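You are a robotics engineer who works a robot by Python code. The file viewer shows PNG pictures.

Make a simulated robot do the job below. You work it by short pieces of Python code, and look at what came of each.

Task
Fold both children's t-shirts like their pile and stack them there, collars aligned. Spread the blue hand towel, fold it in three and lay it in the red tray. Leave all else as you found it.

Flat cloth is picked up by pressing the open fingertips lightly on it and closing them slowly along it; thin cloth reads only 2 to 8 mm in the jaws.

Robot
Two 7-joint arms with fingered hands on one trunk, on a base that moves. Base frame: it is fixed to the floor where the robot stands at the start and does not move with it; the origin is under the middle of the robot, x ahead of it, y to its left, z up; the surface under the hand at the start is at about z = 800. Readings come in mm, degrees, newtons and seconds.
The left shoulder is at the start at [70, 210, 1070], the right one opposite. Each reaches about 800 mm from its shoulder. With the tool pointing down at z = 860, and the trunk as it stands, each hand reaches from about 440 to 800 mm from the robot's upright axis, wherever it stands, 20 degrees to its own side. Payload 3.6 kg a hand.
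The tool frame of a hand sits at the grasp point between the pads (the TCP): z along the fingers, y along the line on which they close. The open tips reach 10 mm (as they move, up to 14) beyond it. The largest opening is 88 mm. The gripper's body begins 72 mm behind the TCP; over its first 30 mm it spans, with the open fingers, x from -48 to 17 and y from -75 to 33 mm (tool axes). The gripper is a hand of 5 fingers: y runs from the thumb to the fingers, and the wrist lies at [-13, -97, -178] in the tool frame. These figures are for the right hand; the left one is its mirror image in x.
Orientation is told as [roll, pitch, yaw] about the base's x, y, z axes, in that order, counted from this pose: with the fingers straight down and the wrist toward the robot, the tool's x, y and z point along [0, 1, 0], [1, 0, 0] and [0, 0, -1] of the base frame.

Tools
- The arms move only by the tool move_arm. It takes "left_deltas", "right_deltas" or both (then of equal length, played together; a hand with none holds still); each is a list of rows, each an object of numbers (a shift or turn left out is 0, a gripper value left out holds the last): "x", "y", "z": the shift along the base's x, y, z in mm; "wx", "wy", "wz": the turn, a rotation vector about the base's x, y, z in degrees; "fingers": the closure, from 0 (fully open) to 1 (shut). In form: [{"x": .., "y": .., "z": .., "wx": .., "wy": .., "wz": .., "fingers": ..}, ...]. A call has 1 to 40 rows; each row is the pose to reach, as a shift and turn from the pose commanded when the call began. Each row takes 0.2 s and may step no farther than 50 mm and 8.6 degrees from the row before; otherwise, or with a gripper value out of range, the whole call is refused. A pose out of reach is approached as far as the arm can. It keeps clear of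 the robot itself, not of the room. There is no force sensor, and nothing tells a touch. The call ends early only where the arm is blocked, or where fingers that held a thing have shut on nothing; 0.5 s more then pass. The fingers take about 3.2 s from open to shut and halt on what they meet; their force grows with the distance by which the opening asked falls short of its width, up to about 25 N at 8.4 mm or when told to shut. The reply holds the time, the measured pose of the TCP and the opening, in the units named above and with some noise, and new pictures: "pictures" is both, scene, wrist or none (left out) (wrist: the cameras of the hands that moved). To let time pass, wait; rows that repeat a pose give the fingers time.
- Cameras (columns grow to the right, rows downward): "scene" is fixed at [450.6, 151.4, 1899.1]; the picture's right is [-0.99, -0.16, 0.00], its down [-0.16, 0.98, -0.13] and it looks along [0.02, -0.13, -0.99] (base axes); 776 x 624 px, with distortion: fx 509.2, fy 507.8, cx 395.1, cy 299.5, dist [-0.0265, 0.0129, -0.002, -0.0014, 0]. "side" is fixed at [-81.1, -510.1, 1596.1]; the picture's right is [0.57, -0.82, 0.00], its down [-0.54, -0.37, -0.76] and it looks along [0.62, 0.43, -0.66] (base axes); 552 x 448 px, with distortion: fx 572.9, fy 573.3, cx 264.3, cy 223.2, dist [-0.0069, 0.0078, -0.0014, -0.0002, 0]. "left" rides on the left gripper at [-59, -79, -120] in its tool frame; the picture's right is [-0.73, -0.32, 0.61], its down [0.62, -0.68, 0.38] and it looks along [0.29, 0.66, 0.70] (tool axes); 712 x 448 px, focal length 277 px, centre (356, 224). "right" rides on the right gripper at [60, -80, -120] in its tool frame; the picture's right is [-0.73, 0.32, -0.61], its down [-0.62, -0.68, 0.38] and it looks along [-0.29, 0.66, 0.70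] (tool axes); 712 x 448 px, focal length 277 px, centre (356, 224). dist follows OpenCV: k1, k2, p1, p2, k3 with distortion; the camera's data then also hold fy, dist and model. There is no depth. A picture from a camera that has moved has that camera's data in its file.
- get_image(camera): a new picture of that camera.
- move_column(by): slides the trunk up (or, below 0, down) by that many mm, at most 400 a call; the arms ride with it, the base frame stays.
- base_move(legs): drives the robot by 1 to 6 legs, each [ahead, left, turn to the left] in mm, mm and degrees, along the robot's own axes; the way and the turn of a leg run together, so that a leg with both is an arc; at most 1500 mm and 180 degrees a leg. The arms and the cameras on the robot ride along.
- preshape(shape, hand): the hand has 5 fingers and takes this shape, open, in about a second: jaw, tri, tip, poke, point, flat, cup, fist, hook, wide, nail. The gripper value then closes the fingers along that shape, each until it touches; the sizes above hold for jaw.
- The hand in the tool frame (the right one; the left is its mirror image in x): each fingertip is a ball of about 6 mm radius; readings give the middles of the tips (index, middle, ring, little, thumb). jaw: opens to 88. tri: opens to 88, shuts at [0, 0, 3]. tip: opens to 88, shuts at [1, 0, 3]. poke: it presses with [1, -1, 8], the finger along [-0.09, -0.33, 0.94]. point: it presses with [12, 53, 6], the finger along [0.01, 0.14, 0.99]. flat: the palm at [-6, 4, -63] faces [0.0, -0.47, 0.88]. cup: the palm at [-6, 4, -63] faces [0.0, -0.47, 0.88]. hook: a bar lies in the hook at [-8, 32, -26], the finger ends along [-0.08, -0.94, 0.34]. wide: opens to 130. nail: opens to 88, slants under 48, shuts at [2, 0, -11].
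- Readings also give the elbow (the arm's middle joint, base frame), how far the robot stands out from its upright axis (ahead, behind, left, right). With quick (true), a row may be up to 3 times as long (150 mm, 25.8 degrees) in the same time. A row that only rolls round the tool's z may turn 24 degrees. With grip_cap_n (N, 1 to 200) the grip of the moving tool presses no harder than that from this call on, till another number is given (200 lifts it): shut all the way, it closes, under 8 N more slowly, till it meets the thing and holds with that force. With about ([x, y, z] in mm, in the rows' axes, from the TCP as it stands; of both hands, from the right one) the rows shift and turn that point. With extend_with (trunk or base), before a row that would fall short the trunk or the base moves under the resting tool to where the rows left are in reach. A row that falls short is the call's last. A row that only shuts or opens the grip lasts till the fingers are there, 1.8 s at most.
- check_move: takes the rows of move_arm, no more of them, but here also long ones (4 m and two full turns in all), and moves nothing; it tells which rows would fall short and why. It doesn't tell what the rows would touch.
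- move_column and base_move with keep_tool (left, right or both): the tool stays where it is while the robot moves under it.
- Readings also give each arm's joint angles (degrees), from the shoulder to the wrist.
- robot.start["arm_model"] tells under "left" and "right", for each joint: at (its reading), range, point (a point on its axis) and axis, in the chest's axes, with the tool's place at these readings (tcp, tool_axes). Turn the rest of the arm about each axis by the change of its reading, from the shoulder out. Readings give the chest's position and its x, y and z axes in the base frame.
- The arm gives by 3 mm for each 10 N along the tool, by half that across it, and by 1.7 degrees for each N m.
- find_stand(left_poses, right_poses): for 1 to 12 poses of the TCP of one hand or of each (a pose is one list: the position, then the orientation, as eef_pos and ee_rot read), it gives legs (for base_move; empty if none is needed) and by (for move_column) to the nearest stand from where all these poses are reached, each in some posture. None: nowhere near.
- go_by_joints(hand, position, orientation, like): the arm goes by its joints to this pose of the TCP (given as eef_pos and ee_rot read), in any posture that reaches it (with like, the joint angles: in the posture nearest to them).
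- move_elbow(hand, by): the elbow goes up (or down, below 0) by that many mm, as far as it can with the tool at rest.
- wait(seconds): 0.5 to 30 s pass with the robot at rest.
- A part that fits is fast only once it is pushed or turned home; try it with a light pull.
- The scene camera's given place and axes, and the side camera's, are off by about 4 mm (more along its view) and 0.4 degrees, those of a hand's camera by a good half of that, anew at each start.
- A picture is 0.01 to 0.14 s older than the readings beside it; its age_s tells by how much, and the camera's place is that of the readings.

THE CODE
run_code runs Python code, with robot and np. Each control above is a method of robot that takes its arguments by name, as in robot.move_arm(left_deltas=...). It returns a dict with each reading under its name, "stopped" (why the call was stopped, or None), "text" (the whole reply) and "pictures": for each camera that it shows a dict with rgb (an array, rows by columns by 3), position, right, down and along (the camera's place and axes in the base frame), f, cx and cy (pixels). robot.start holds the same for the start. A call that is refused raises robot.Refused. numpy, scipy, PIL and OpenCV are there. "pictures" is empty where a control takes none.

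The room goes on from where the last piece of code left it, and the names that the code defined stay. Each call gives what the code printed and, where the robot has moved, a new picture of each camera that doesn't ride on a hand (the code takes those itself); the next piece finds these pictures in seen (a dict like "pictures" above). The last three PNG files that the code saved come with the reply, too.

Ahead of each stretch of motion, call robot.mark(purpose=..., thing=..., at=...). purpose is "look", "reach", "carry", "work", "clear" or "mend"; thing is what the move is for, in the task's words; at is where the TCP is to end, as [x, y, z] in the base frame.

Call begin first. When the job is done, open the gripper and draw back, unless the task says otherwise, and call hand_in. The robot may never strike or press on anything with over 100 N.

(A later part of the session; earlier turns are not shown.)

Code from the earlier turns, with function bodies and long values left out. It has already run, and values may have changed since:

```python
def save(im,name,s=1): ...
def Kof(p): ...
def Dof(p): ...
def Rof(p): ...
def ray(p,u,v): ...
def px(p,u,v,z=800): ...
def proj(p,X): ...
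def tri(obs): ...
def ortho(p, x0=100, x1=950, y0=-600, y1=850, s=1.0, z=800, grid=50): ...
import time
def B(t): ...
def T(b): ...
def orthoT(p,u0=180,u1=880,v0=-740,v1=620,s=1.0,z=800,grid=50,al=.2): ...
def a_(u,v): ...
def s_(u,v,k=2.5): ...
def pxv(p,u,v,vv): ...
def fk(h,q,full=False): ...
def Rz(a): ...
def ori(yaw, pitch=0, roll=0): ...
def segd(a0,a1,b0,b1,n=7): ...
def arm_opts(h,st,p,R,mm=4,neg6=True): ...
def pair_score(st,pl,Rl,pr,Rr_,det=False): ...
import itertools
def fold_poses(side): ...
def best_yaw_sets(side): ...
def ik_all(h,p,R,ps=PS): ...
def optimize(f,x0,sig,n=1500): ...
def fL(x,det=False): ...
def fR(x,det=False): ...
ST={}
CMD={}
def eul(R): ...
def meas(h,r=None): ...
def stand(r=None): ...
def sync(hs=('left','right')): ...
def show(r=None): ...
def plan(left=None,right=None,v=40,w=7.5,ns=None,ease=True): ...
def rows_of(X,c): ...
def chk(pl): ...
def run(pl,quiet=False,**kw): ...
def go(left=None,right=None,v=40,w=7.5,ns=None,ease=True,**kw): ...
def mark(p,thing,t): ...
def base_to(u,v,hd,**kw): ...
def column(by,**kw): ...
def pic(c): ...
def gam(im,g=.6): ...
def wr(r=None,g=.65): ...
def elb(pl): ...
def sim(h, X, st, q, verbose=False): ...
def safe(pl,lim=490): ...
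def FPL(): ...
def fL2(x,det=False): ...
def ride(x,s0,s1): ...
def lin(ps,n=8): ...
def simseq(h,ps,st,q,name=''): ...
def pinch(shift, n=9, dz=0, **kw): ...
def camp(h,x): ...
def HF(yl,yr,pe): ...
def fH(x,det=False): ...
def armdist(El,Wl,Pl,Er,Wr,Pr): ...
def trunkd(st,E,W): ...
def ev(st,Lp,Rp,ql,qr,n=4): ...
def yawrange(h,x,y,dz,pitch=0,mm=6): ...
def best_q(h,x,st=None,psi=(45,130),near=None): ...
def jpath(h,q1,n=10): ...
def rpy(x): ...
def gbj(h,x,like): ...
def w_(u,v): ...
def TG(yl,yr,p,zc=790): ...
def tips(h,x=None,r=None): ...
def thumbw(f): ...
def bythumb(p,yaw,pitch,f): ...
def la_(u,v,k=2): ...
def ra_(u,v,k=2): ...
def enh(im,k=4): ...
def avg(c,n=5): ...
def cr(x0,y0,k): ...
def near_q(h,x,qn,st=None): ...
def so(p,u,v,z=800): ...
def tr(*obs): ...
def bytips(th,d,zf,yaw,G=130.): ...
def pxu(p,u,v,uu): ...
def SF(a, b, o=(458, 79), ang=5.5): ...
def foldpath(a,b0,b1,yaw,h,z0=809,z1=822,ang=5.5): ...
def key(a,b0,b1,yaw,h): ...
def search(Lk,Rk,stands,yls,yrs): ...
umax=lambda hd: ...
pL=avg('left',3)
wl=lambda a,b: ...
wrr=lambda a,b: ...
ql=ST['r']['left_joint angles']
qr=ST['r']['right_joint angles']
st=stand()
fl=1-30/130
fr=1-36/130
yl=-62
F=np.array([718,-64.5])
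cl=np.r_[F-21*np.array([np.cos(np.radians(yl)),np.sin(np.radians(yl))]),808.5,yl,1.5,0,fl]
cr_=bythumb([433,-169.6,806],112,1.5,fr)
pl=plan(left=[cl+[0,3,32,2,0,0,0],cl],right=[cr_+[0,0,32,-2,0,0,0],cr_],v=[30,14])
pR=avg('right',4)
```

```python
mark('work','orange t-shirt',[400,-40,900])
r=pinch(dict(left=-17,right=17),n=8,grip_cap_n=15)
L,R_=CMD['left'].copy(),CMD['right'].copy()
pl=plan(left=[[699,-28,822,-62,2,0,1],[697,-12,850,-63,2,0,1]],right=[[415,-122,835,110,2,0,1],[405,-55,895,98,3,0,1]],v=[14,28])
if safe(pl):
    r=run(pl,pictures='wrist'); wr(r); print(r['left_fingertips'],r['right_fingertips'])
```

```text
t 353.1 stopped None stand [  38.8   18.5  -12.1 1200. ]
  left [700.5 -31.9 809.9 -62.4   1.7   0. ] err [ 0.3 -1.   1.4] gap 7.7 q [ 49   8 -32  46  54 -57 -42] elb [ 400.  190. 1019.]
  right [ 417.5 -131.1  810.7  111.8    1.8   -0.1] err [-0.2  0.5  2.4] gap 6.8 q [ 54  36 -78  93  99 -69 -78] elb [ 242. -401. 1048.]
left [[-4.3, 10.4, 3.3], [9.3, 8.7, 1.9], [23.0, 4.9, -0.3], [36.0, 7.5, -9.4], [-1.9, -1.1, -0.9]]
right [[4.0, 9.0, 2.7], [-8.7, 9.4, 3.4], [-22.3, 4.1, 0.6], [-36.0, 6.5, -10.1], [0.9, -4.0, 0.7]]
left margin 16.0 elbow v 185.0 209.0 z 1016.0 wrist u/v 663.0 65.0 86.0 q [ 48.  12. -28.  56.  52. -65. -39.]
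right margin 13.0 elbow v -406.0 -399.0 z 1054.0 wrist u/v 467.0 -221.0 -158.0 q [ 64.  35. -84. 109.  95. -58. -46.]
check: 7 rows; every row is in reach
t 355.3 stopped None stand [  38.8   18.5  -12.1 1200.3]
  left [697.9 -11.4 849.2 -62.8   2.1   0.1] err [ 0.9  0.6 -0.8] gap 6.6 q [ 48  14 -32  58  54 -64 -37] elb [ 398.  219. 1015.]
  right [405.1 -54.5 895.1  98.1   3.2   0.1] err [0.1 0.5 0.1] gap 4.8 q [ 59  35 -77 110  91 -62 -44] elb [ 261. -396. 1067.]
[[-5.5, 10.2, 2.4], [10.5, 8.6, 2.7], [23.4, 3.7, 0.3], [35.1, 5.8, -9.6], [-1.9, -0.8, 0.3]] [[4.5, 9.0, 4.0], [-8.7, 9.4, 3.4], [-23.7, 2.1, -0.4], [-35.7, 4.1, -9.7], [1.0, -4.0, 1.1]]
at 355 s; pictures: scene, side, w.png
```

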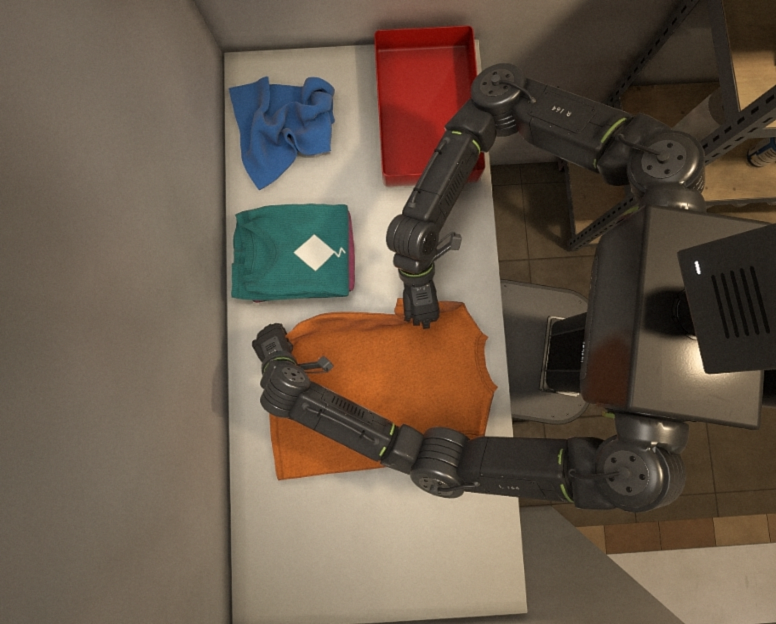

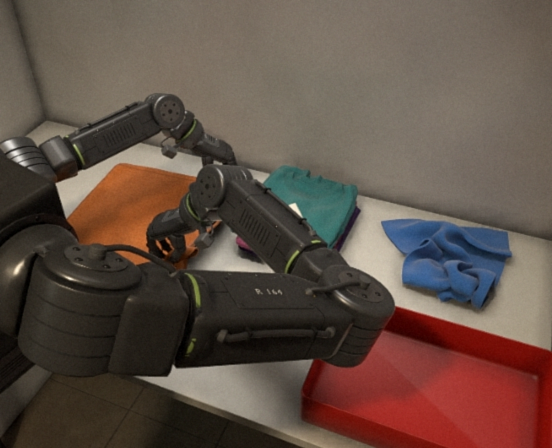

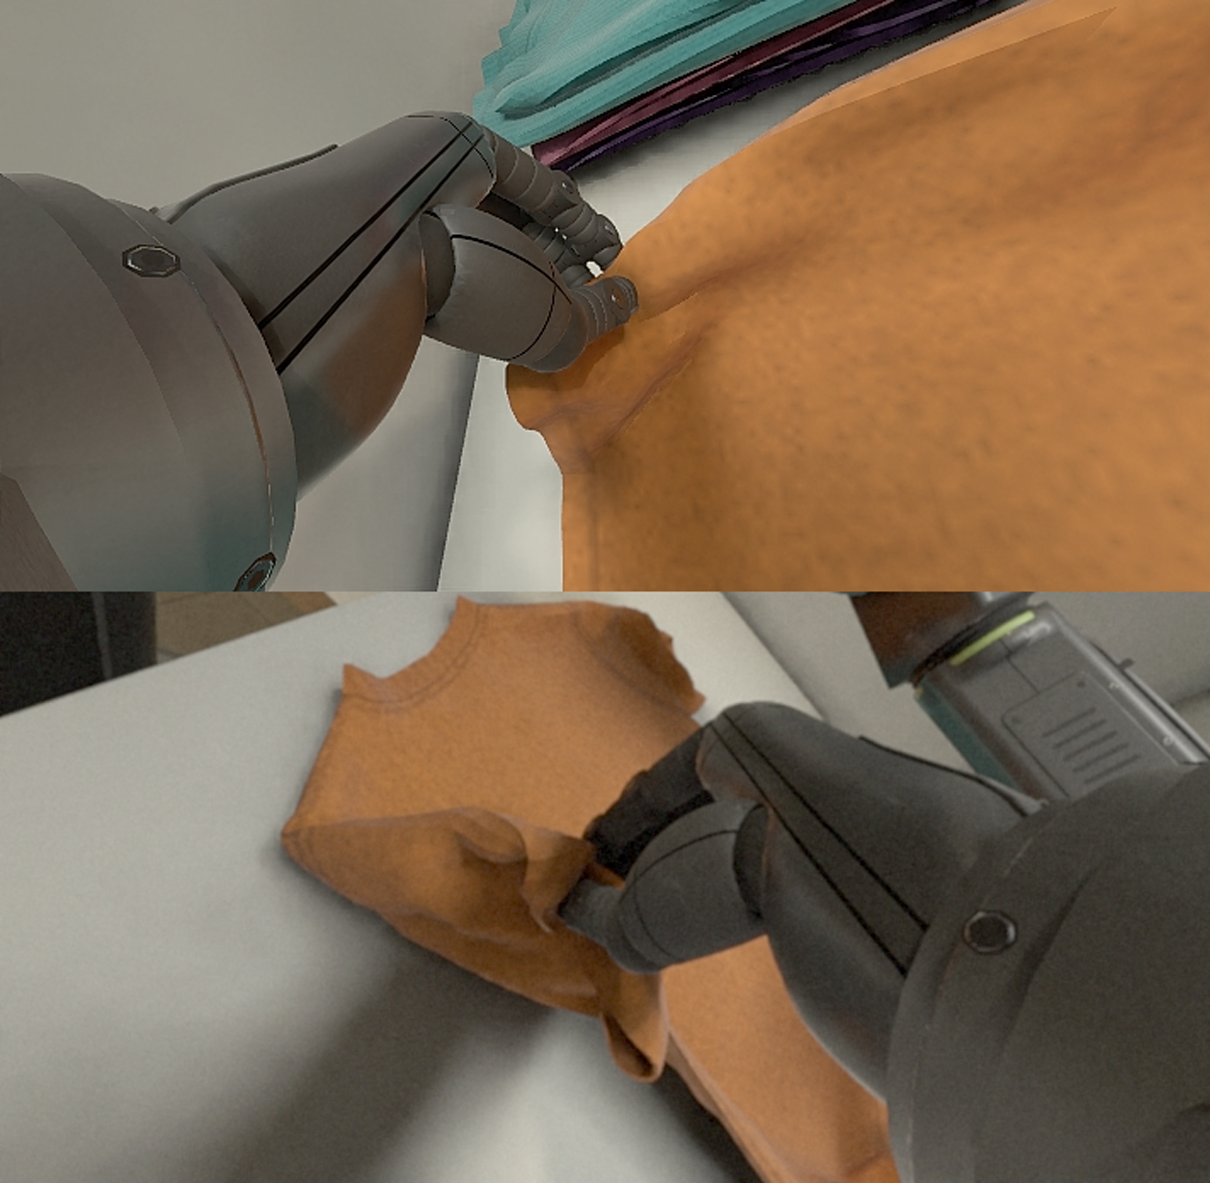

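```python
pl=plan(left=[[695,20,852,-66,2,0,1],[692,47,826,-68,2,0,1]],right=[[396,12,888,86,3,0,1],[388,64,828,78,3,0,1]],v=24)
if safe(pl):
    r=run(pl,pictures='wrist'); wr(r)
    pS=avg('scene',3); save(orthoT(pS,200,850,-250,420,1.7),'a.png')
```

```text
left margin 14.0 elbow v 222.0 248.0 z 1013.0 wrist u/v 665.0 91.0 147.0 q [ 46.  19. -29.  55.  62. -66. -51.]
right margin 20.0 elbow v -389.0 -320.0 z 1036.0 wrist u/v 427.0 -147.0 -42.0 q [ 57.  18. -93. 106.  57. -46.  -1.]
check: 8 rows; every row is in reach
t 358.3 stopped None stand [  38.8   18.5  -12.1 1200.1]
  left [692.3  47.1 825.4 -67.9   2.1  -0.1] err [ 0.3  0.1 -0.6] gap 6.6 q [ 44  19 -28  58  61 -66 -49] elb [ 388.  251. 1007.]
  right [388.2  64.6 827.7  78.    3.1  -0.1] err [ 0.2  0.6 -0.3] gap 4.0 q [ 50  19 -86 107  54 -52  -5] elb [ 275. -317. 1008.]
at 359 s; pictures: scene, side, w.png, a.png
```

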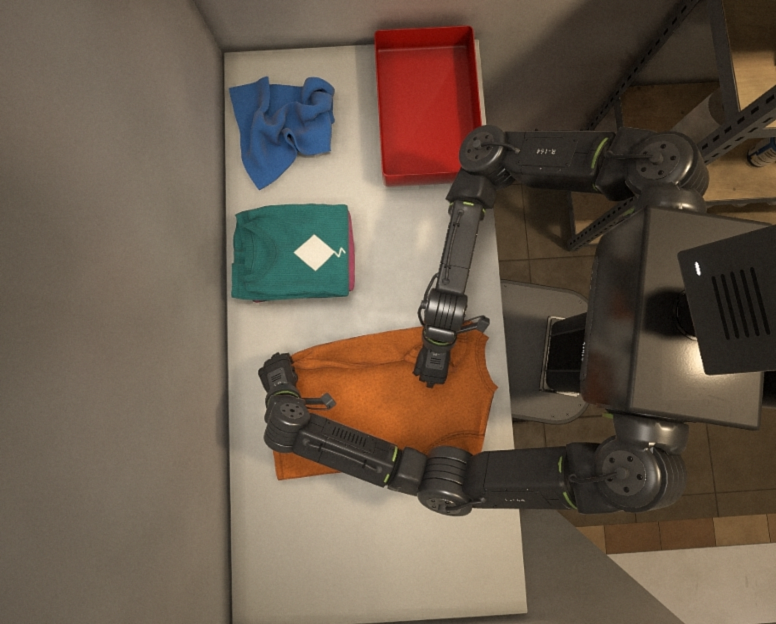

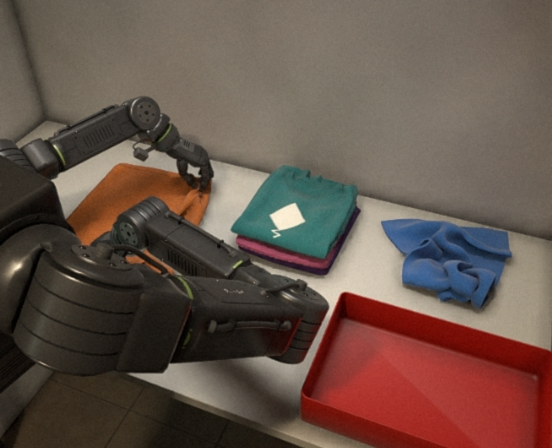

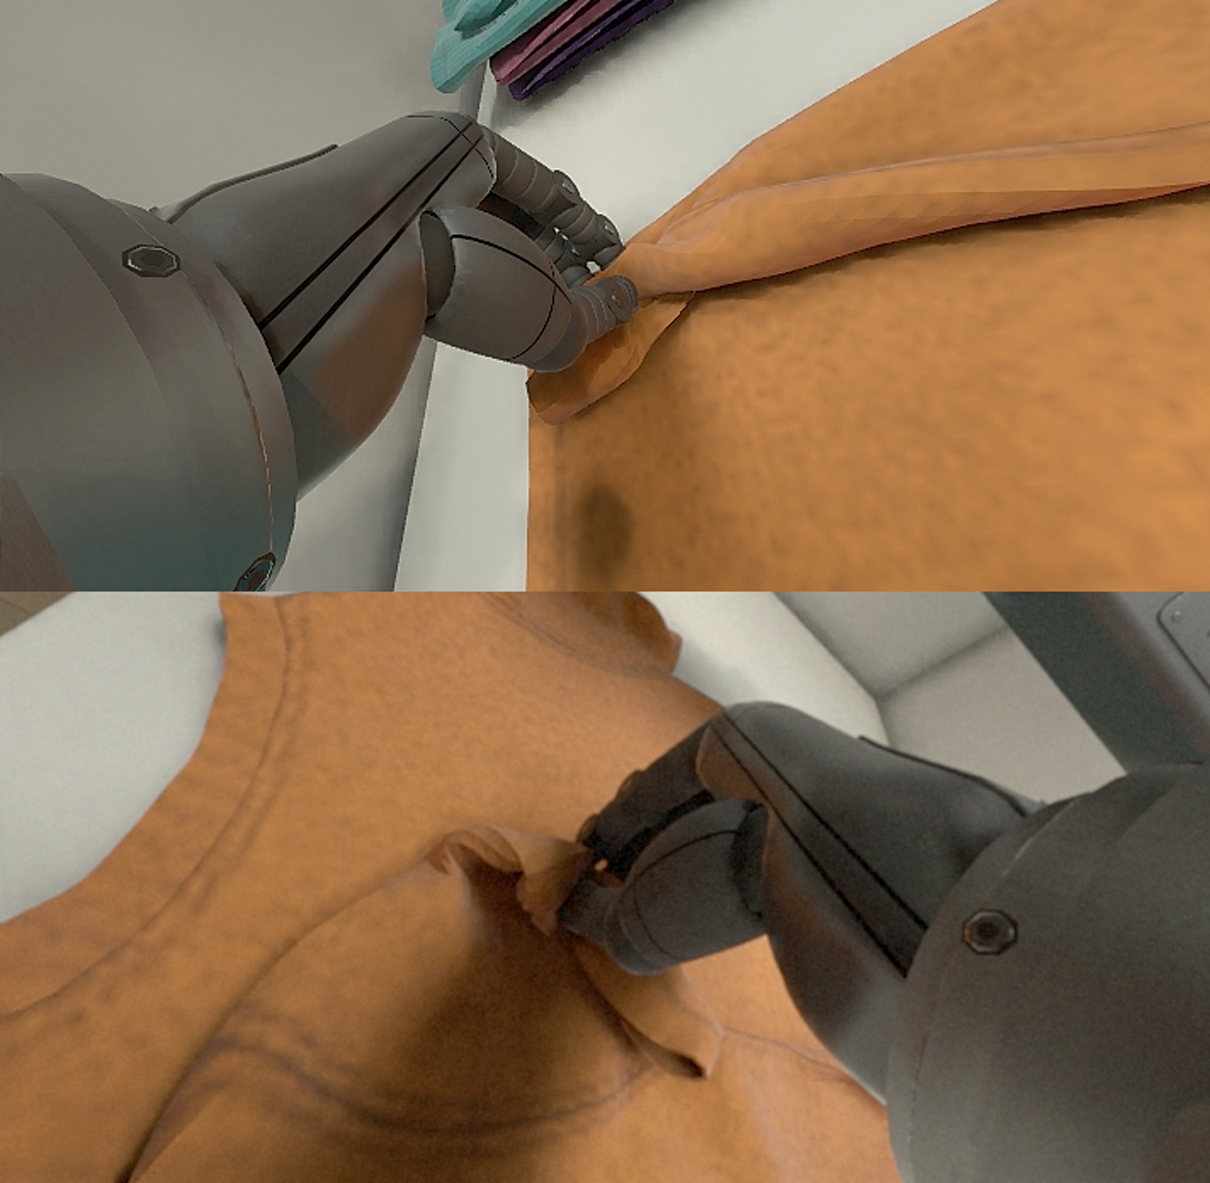

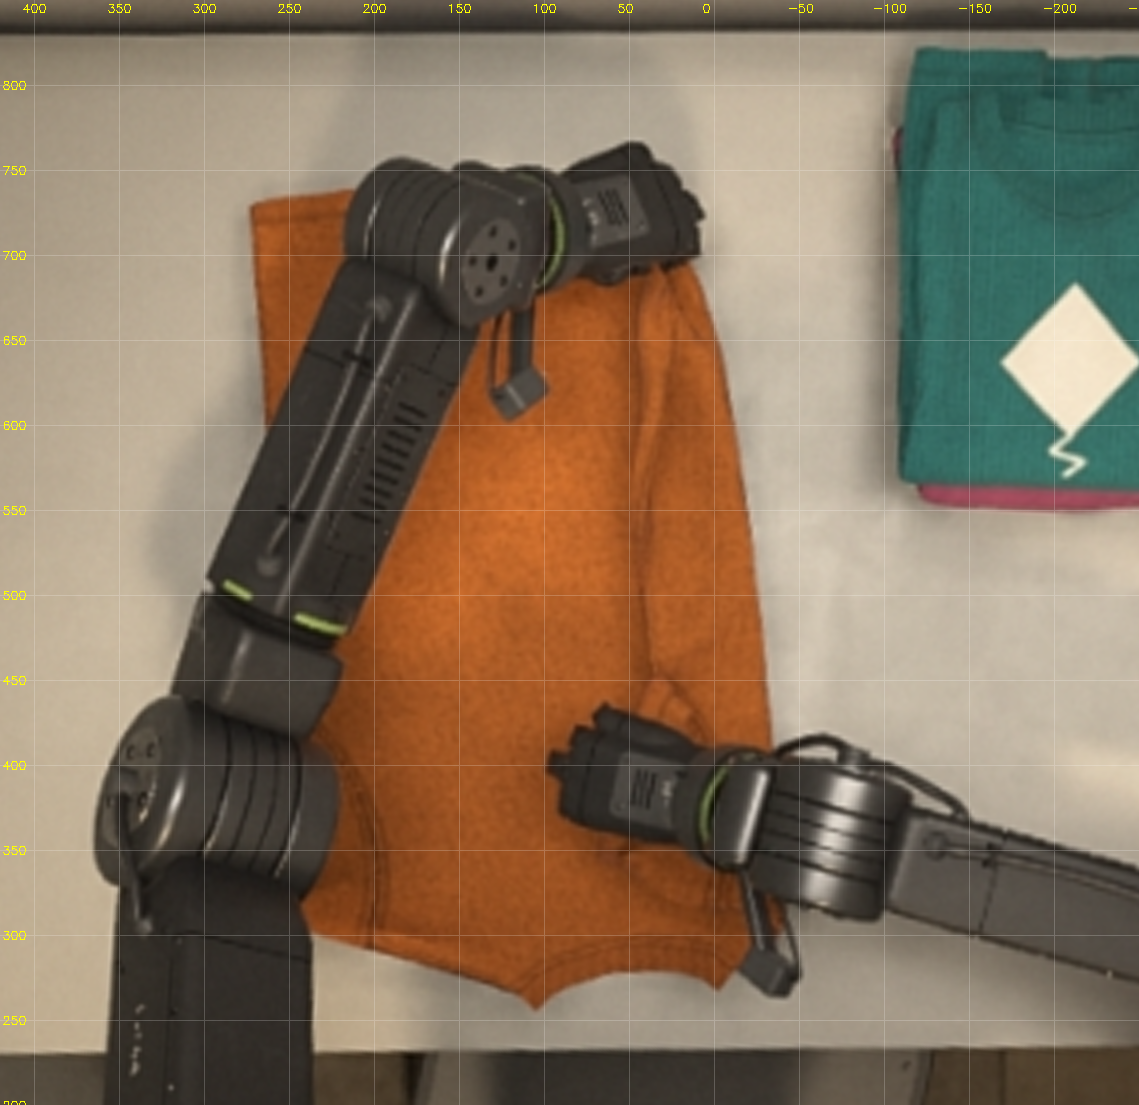

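```python
pl=plan(left=[[692,50,823,-68,2,0,.86],[690,72,822,-68,2,0,.8],[687,112,821,-68,2,0,.8],[685,128,850,-66,2,0,.78]],
        right=[[388,76,824,78,3,0,.97],[389,100,823,78,3,0,.84],[394,142,821,78,3,0,.82],[392,150,855,76,3,0,.78]],ns=[2.5,2.5,2.5,1.5])
if safe(pl):
    r=run(pl,pictures='wrist'); wr(r)
    pS=avg('scene',3); save(orthoT(pS,200,850,-250,420,1.7),'a.png')
```

```text
left margin 11.0 elbow v 248.0 309.0 z 1005.0 wrist u/v 665.0 147.0 227.0 q [ 41.  30. -26.  65.  68. -70. -50.]
right margin 26.0 elbow v -316.0 -242.0 z 1016.0 wrist u/v 384.0 -41.0 44.0 q [ 57.   3. -91.  98.  52. -52.   8.]
check: 10 rows; every row is in reach
t 361.1 stopped None stand [  38.8   18.5  -12.1 1200.1]
  left [685.8 128.4 849.3 -66.    2.3  -0.1] err [ 0.8  0.4 -0.7] gap 28.6 q [ 40  29 -23  67  66 -71 -50] elb [ 371.  308. 1007.]
  right [392.4 149.9 854.8  76.    2.7   0.2] err [ 0.4 -0.1 -0.2] gap 28.8 q [ 50   3 -84  99  49 -58   4] elb [ 301. -237. 1006.]
at 361 s; pictures: scene, side, w.png, a.png
```

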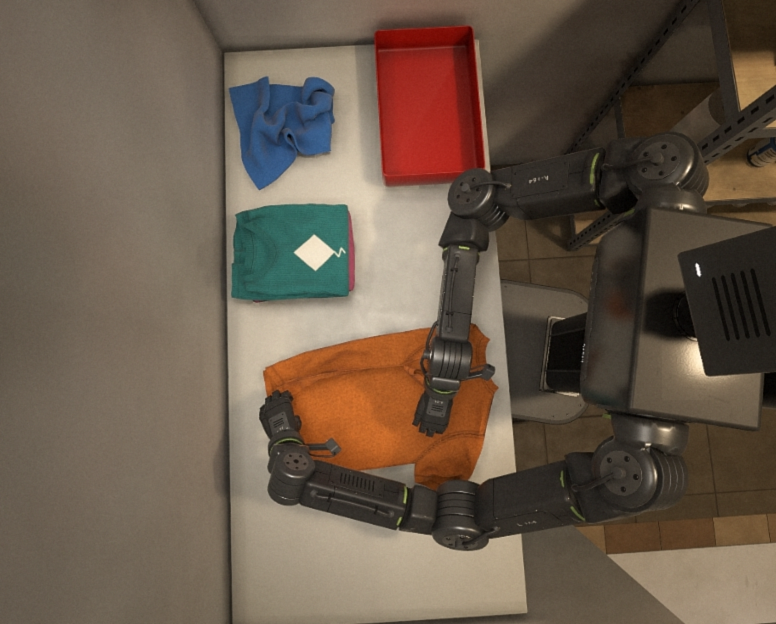

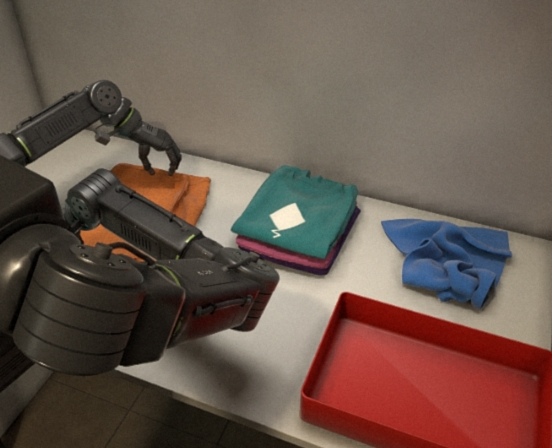

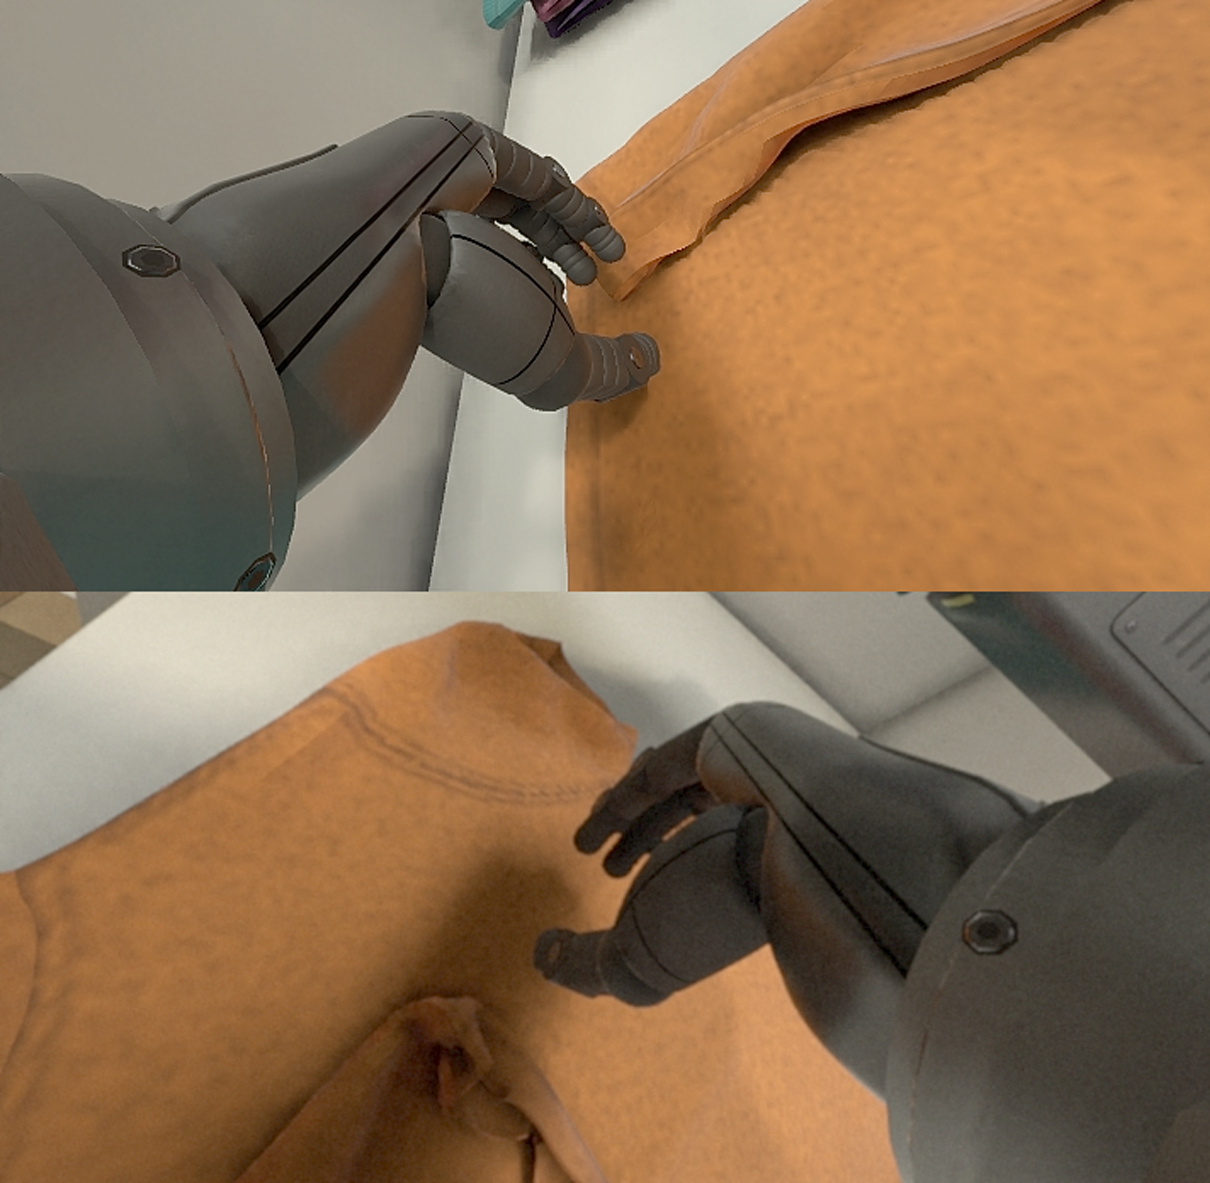

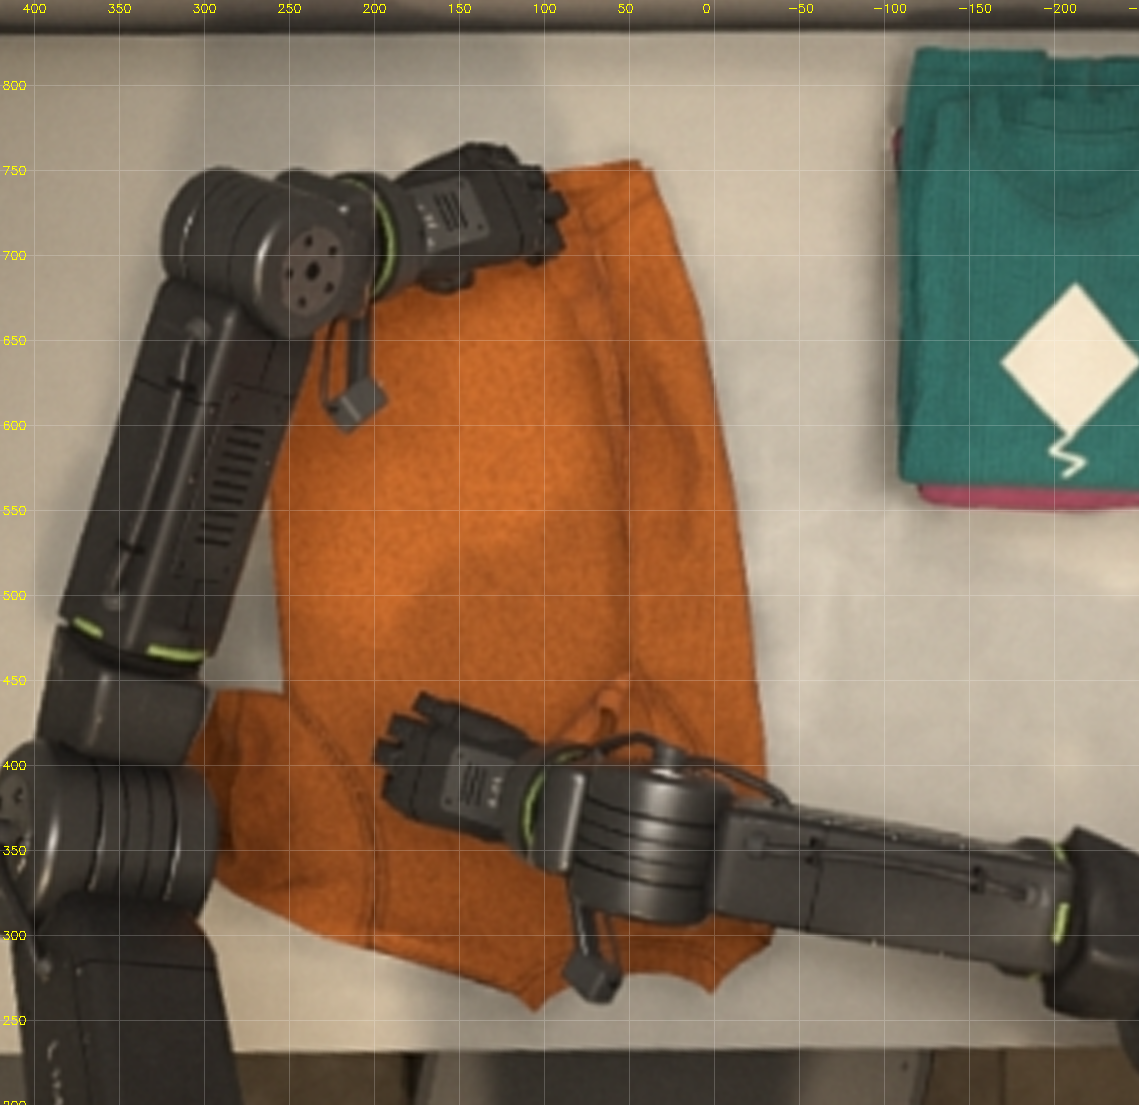

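```python
pR=avg('right',5); save(enh(pR['rgb'][280:448,120:400],4),'b.png'); pL=avg('left',3)
q_=cr(120,280,4)
print([T(px(pR,*wrr(a,b),818)).round(0)[:2] for a,b in [(440,996),(480,1000),(490,1060),(445,1110),(530,1140),(600,1180),(250,1165)]])
print([T(px(pL,*wl(a,b),808)).round(0)[:2] for a,b in [(620,298),(700,240),(800,128),(640,128),(575,185),(640,195)]])
save(enh(pS['rgb'][330:440,390:470],8),'a.png')
```

```text
[array([365., 116.]), array([379., 118.]), array([387., 102.]), array([377.,  88.]), array([406.,  84.]), array([434.,  76.]), array([335.,  72.])]
[array([715., 109.]), array([674.,  92.]), array([627.,  57.]), array([702.,  19.]), array([746.,  37.]), array([703.,  60.])]
at 361 s; pictures: b.png, a.png
```

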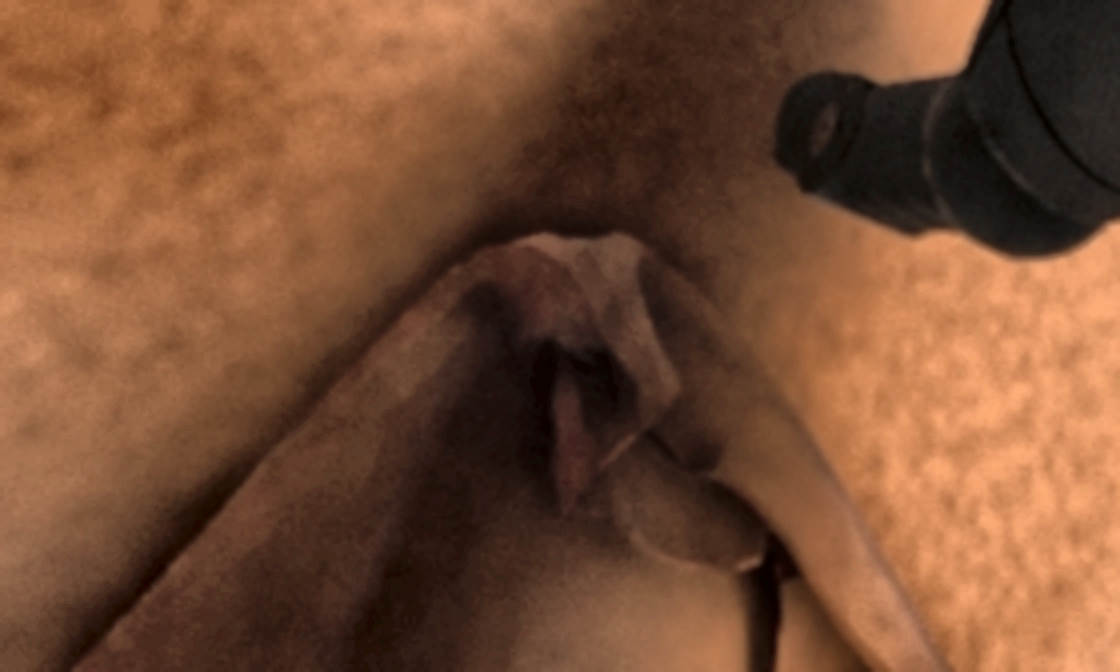

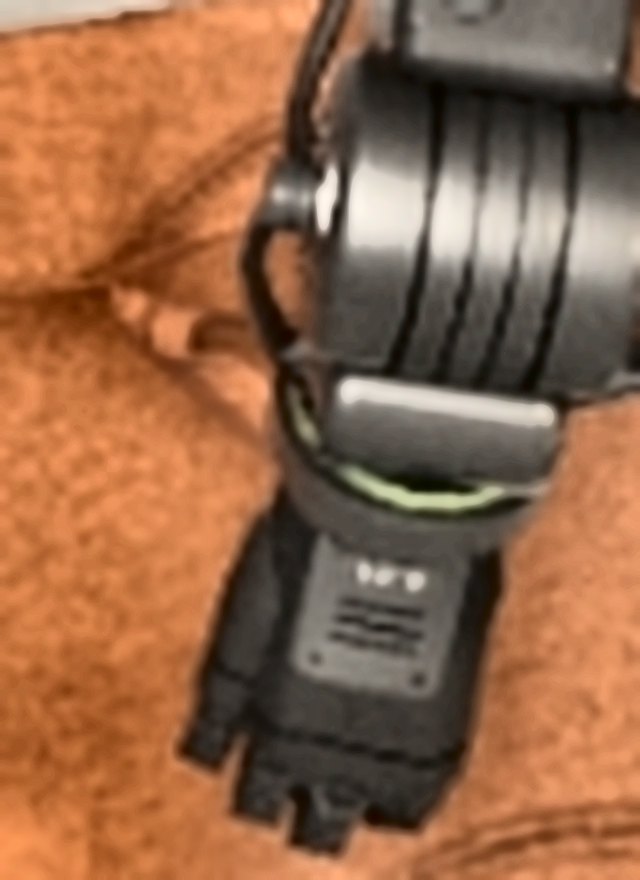

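```python
pl=plan(left=[[696,116,835,-68,0,0,.78],[698,110,816.5,-68,0,0,.78],[701,90,816,-68,0,0,.78],[704,70,816,-68,0,0,.78],[700,72,860,-64,2,0,.76]],
        right=[[372,70,850,62,2,0,.9],[368,48,817,58,2,0,.93],[392,80,816,58,2,0,.93],[418,116,816,58,2,0,.93],[415,115,860,58,4,0,.85]],ns=[3,2.5,2.2,2.2,2])
if safe(pl):
    mark('work','orange t-shirt',[418,116,816]); r=run(pl,pictures='wrist'); wr(r)
    pS=avg('scene',3); save(orthoT(pS,200,850,-250,420,1.7),'a.png')
```

```text
left margin 11.0 elbow v 253.0 305.0 z 1016.0 wrist u/v 679.0 165.0 224.0 q [ 47.  25. -33.  61.  65. -66. -43.]
right margin 17.0 elbow v -323.0 -250.0 z 974.0 wrist u/v 374.0 -46.0 28.0 q [ 47.   8. -81. 105.  35. -62.  21.]
check: 13 rows; every row is in reach
t 364.2 stopped None stand [  38.8   18.5  -12.1 1199.4]
  left [700.2  72.3 859.4 -63.9   1.7  -0.1] err [ 0.2  0.3 -0.6] gap 31.7 q [ 45  23 -27  64  60 -70 -43] elb [ 389.  270. 1013.]
  right [415.3 115.2 859.8  58.1   3.8   0. ] err [ 0.3  0.2 -0.2] gap 18.3 q [ 46   8 -80 106  34 -64  21] elb [ 282. -261.  989.]
at 364 s; pictures: scene, side, w.png, a.png
```

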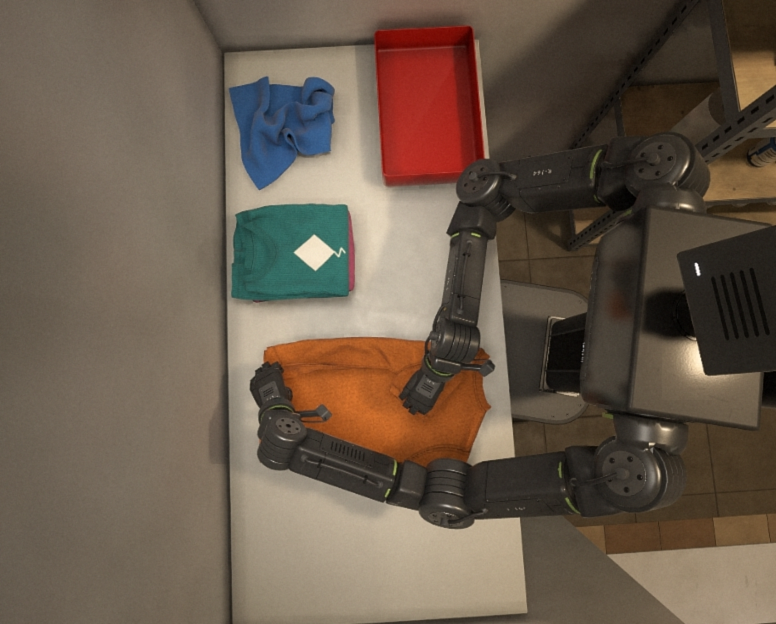

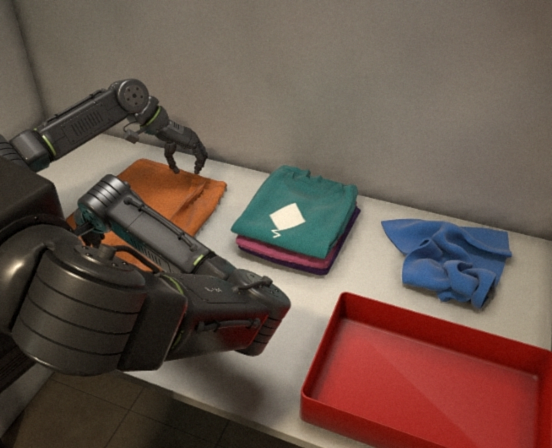

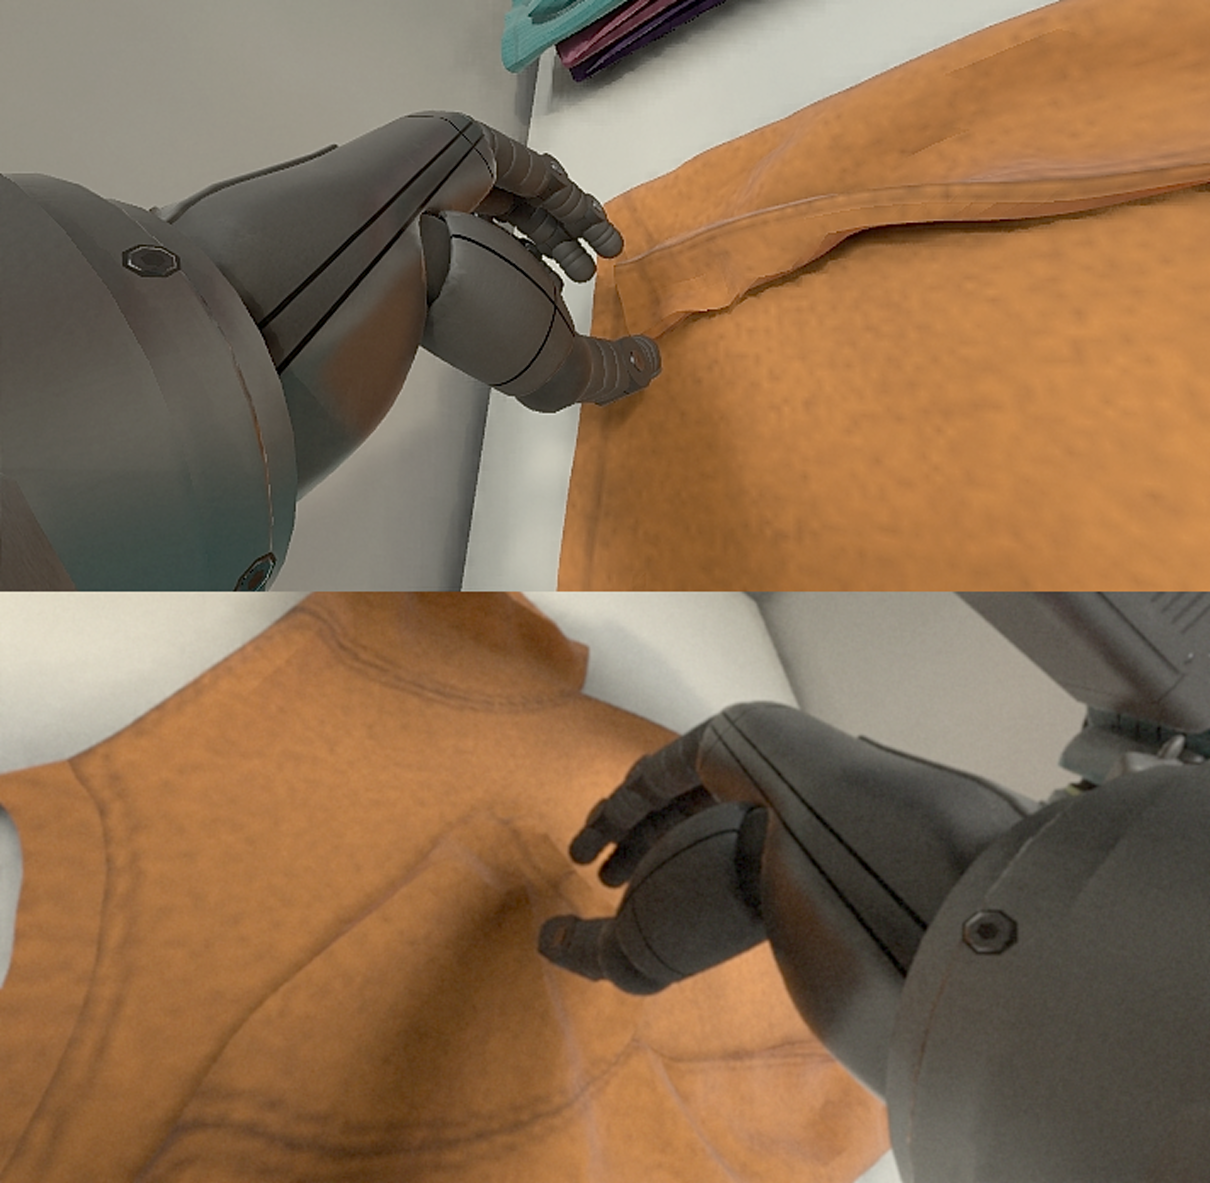

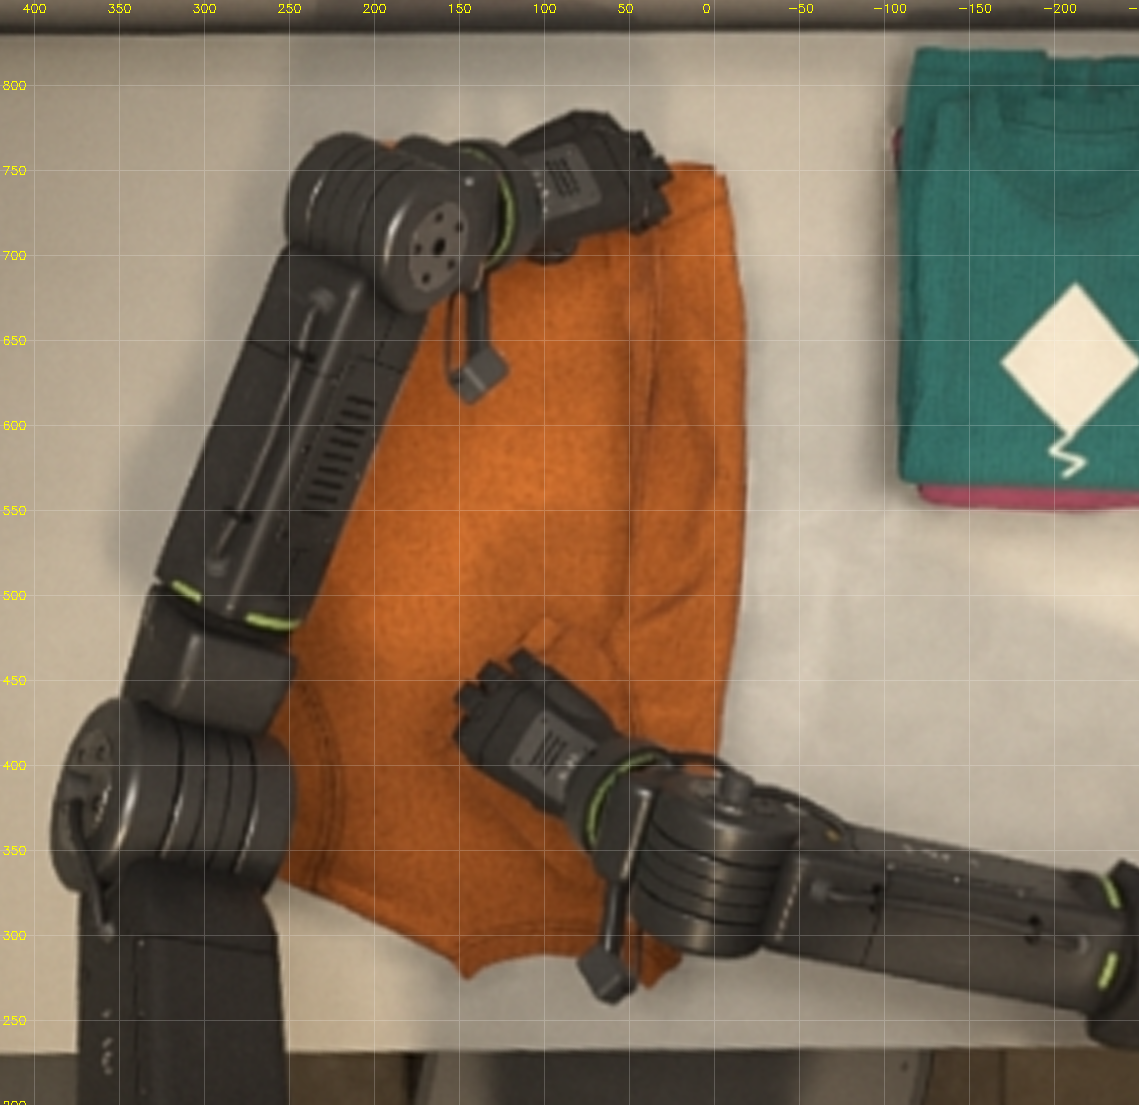

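```python
def SF(a,b,o=(468,79),ang=-3.5): return np.array(o)+Rz(ang)[:2,:2]@[a,b]
def key(a,b0,b1,yaw,h):
    return [(np.r_[SF(a,b0+(b1-b0)*t),z],ori(yaw,2)) for t,z in [(0,809),(.5,812+h),(1,820)]]
stands=[(umax(hd),v0,hd,zc) for v0 in (30,70,110) for hd in (10,20,30) for zc in (1170,1215,1260)]
res2=search((-60,230,-30,90),(252,152,20,45),stands,[-70,-55,-40,50,65],[45,60])
for r_ in res2[:8]: print('A',r_)
stands=[(umax(hd),v0,hd,zc) for v0 in (20,60,100,140) for hd in (-25,-15,-5,5) for zc in (1170,1215,1260)]
res3=search((252,152,20,45),(-60,230,-30,90),stands,[35,50,-100],[50,65,80])
for r_ in res3[:8]: print('B',r_)
```

```text
A (np.float64(14.8), (25.0, 30, 30, 1215), -40, 45)
A (np.float64(14.3), (25.0, 30, 30, 1170), -40, 45)
A (np.float64(14.3), (25.0, 30, 30, 1170), -40, 60)
A (np.float64(14.3), (25.0, 30, 30, 1215), -55, 45)
A (np.float64(13.5), (25.0, 110, 30, 1260), -55, 45)
A (np.float64(13.4), (25.0, 110, 30, 1260), -40, 45)
A (np.float64(13.2), (25.0, 110, 30, 1215), -40, 45)
A (np.float64(13.2), (25.0, 110, 30, 1215), -40, 60)
B (np.float64(13.8), (40.0, 140, -15, 1170), 35, 65)
B (np.float64(13.6), (50.0, 100, -5, 1170), 35, 50)
B (np.float64(13.6), (50.0, 100, -5, 1170), 35, 65)
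B (np.float64(13.6), (50.0, 100, -5, 1170), 35, 80)
B (np.float64(12.9), (40.0, 140, -15, 1170), 35, 50)
B (np.float64(12.9), (40.0, 140, -15, 1170), 35, 80)
B (np.float64(10.5), (50.0, 20, 5, 1170), 35, 50)
B (np.float64(9.9), (50.0, 20, 5, 1170), 35, 65)
at 364 s; pictures: none, as the robot has not moved
```

```python
stands=[(umax(hd),v0,hd,zc) for v0 in (40,70,100,130) for hd in (-15,-8,0,8) for zc in (1140,1170,1200,1230)]
for a in (235,220):
    res3=search((a,152,20,45),(-55,225,-30,90),stands,[55,65],[55,70,85])
    for r_ in res3[:5]: print('B',a,r_)
```

```text
B 235 (np.float64(8.5), (47.0, 70, -8, 1200), 55, 70)
B 235 (np.float64(8.3), (55.0, 40, 0, 1170), 55, 55)
B 235 (np.float64(8.3), (55.0, 40, 0, 1170), 55, 70)
B 235 (np.float64(8.1), (47.0, 70, -8, 1170), 55, 55)
B 235 (np.float64(8.1), (47.0, 70, -8, 1170), 55, 70)
B 220 (np.float64(9.7), (55.0, 40, 0, 1200), 55, 55)
B 220 (np.float64(9.7), (55.0, 40, 0, 1200), 55, 70)
B 220 (np.float64(9.2), (55.0, 40, 0, 1170), 55, 55)
B 220 (np.float64(9.2), (55.0, 40, 0, 1170), 55, 70)
B 220 (np.float64(8.5), (47.0, 70, -8, 1200), 55, 70)
at 364 s; pictures: none, as the robot has not moved
```

```python
s0=stand(); ql=ST['r']['left_joint angles']; qr=ST['r']['right_joint angles']
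def P6(a,b,z,yaw,p=2): return list(SF(a,b))+[z,yaw,p,0]
Lf=[P6(225,150,880,52,5),P6(228,152,809,55),P6(228,130,809,55),P6(228,100,852,57),P6(228,60,824,58),P6(228,0,822,58)]
Rf=[P6(-55,215,885,58,5),P6(-55,225,809,58),P6(-55,200,809,58),P6(-55,95,890,75),P6(-55,0,830,90),P6(-55,-60,826,90)]
for st in [s0,np.array([50,55,-4,1200.]),np.array([55,40,0,1200.]),np.array([52,30,-3,1200.])]:
    la=ride(Lf[0],st,s0); ra=ride(Rf[0],st,s0)
    e=ev(s0,[CMD['left'],la],[CMD['right'],ra],ql,qr,n=8); print(st.round(),'pre',e and e[:2])
    if e: e=ev(st,Lf,Rf,e[2],e[3]); print('  fold',e and e[:2])
```

```text
[  39.   18.  -12. 1199.] pre (np.float64(-19.673305291645658), {'ml': 0, 'mr': -2, 'wall': 199, 'arm': -68, 'trunk': 80, 'low': 57})
  fold (np.float64(-23.585935400737736), {'ml': 1, 'mr': -8, 'wall': 309, 'arm': -79, 'trunk': 67, 'low': 85})
[  50.   55.   -4. 1200.] pre (np.float64(-17.48646313597204), {'ml': 0, 'mr': 13, 'wall': 221, 'arm': -61, 'trunk': 85, 'low': 71})
  fold None
[  55.   40.    0. 1200.] pre (np.float64(-17.6642461421467), {'ml': 0, 'mr': 14, 'wall': 226, 'arm': -61, 'trunk': 90, 'low': 79})
  fold None
[  52.   30.   -3. 1200.] pre (np.float64(-16.17645253612729), {'ml': 0, 'mr': 9, 'wall': 220, 'arm': -57, 'trunk': 87, 'low': 75})
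  fold (np.float64(-25.501584538955303), {'ml': 0, 'mr': 5, 'wall': 298, 'arm': -85, 'trunk': 97, 'low': 98})
at 364 s; pictures: none, as the robot has not moved
```

```python
def paths(yl,yr,a_far=235,dv=0,du=0):
    sh=np.array([du,dv,0,0,0,0])
    Lf=np.array([P6(-55,215,885,yl+5,6),P6(-55,225,809,yl),P6(-55,200,809,yl),P6(-55,95,890,(yl-80)/2,4),P6(-55,0,830,-80),P6(-55,-60,826,-80)])+sh
    Rf=np.array([P6(a_far-8,140,880,yr-3,4),P6(a_far,152,809,yr),P6(a_far,130,809,yr),P6(a_far,100,852,yr+3),P6(a_far,60,824,yr+5),P6(a_far,0,822,yr+5)])+sh
    return Lf,Rf
res=[]; t0=time.time()
for dv,du in [(0,0),(-60,-20)]:
  res=[]
  for v0,hd,zc in itertools.product([-40,-10,20,50],[15,22,30],[1170,1200,1240]):
    st=np.array([umax(hd),v0+dv*.5,hd,zc],float)
    for yl in (-70,-85,-100):
        Lf,Rf=paths(yl,55,235,dv,du)
        e=ev(st,Lf,Rf,[50,45,-60,100,100,-60,-60],[47,14,-32,70,36,-67,-4],n=2)
        if e: res.append((round(e[0],1),st,yl,e[1]))
  print(dv,du)
  for r_ in sorted(res,key=lambda a:-a[0])[:8]: print(r_)
print(time.time()-t0)
```

```text
0 0
(np.float64(12.3), array([  25.,  -10.,   30., 1170.]), -70, {'ml': 15, 'mr': 15, 'wall': 36, 'arm': 130, 'trunk': 167, 'low': 75})
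(np.float64(10.7), array([  25.,  -10.,   30., 1200.]), -70, {'ml': 13, 'mr': 10, 'wall': 51, 'arm': 130, 'trunk': 152, 'low': 92})
(np.float64(8.7), array([  25.,   20.,   30., 1240.]), -70, {'ml': 18, 'mr': 8, 'wall': 35, 'arm': 136, 'trunk': 135, 'low': 130})
(np.float64(8.6), array([  25.,   20.,   30., 1200.]), -70, {'ml': 15, 'mr': 18, 'wall': 25, 'arm': 130, 'trunk': 146, 'low': 96})
(np.float64(8.4), array([  25.,   20.,   30., 1240.]), -85, {'ml': 8, 'mr': 8, 'wall': 47, 'arm': 136, 'trunk': 135, 'low': 130})
(np.float64(7.4), array([  25.,   50.,   30., 1240.]), -85, {'ml': 11, 'mr': 16, 'wall': 22, 'arm': 126, 'trunk': 130, 'low': 127})
(np.float64(6.6), array([  25.,   20.,   30., 1170.]), -70, {'ml': 13, 'mr': 14, 'wall': 19, 'arm': 126, 'trunk': 154, 'low': 71})
(np.float64(6.5), array([  25.,   20.,   30., 1200.]), -85, {'ml': 6, 'mr': 18, 'wall': 36, 'arm': 130, 'trunk': 156, 'low': 96})
-60 -20
(np.float64(20.9), array([  25.,  -10.,   30., 1240.]), -70, {'ml': 21, 'mr': 20, 'wall': 63, 'arm': 129, 'trunk': 131, 'low': 116})
(np.float64(18.1), array([  25.,  -40.,   30., 1240.]), -70, {'ml': 18, 'mr': 18, 'wall': 88, 'arm': 139, 'trunk': 136, 'low': 119})
(np.float64(16.0), array([  33.,  -40.,   22., 1200.]), -70, {'ml': 18, 'mr': 15, 'wall': 55, 'arm': 128, 'trunk': 149, 'low': 87})
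(np.float64(15.9), array([  25.,  -40.,   30., 1200.]), -70, {'ml': 15, 'mr': 16, 'wall': 79, 'arm': 134, 'trunk': 148, 'low': 85})
(np.float64(15.8), array([  25.,  -70.,   30., 1200.]), -70, {'ml': 17, 'mr': 15, 'wall': 96, 'arm': 133, 'trunk': 154, 'low': 80})
(np.float64(15.5), array([  25.,  -10.,   30., 1200.]), -70, {'ml': 18, 'mr': 15, 'wall': 54, 'arm': 123, 'trunk': 142, 'low': 82})
(np.float64(14.4), array([  25.,  -70.,   30., 1170.]), -70, {'ml': 15, 'mr': 14, 'wall': 90, 'arm': 139, 'trunk': 165, 'low': 65})
(np.float64(14.4), array([  33.,  -10.,   22., 1240.]), -85, {'ml': 16, 'mr': 14, 'wall': 46, 'arm': 125, 'trunk': 116, 'low': 119})
5.738430976867676
at 364 s; pictures: none, as the robot has not moved
```

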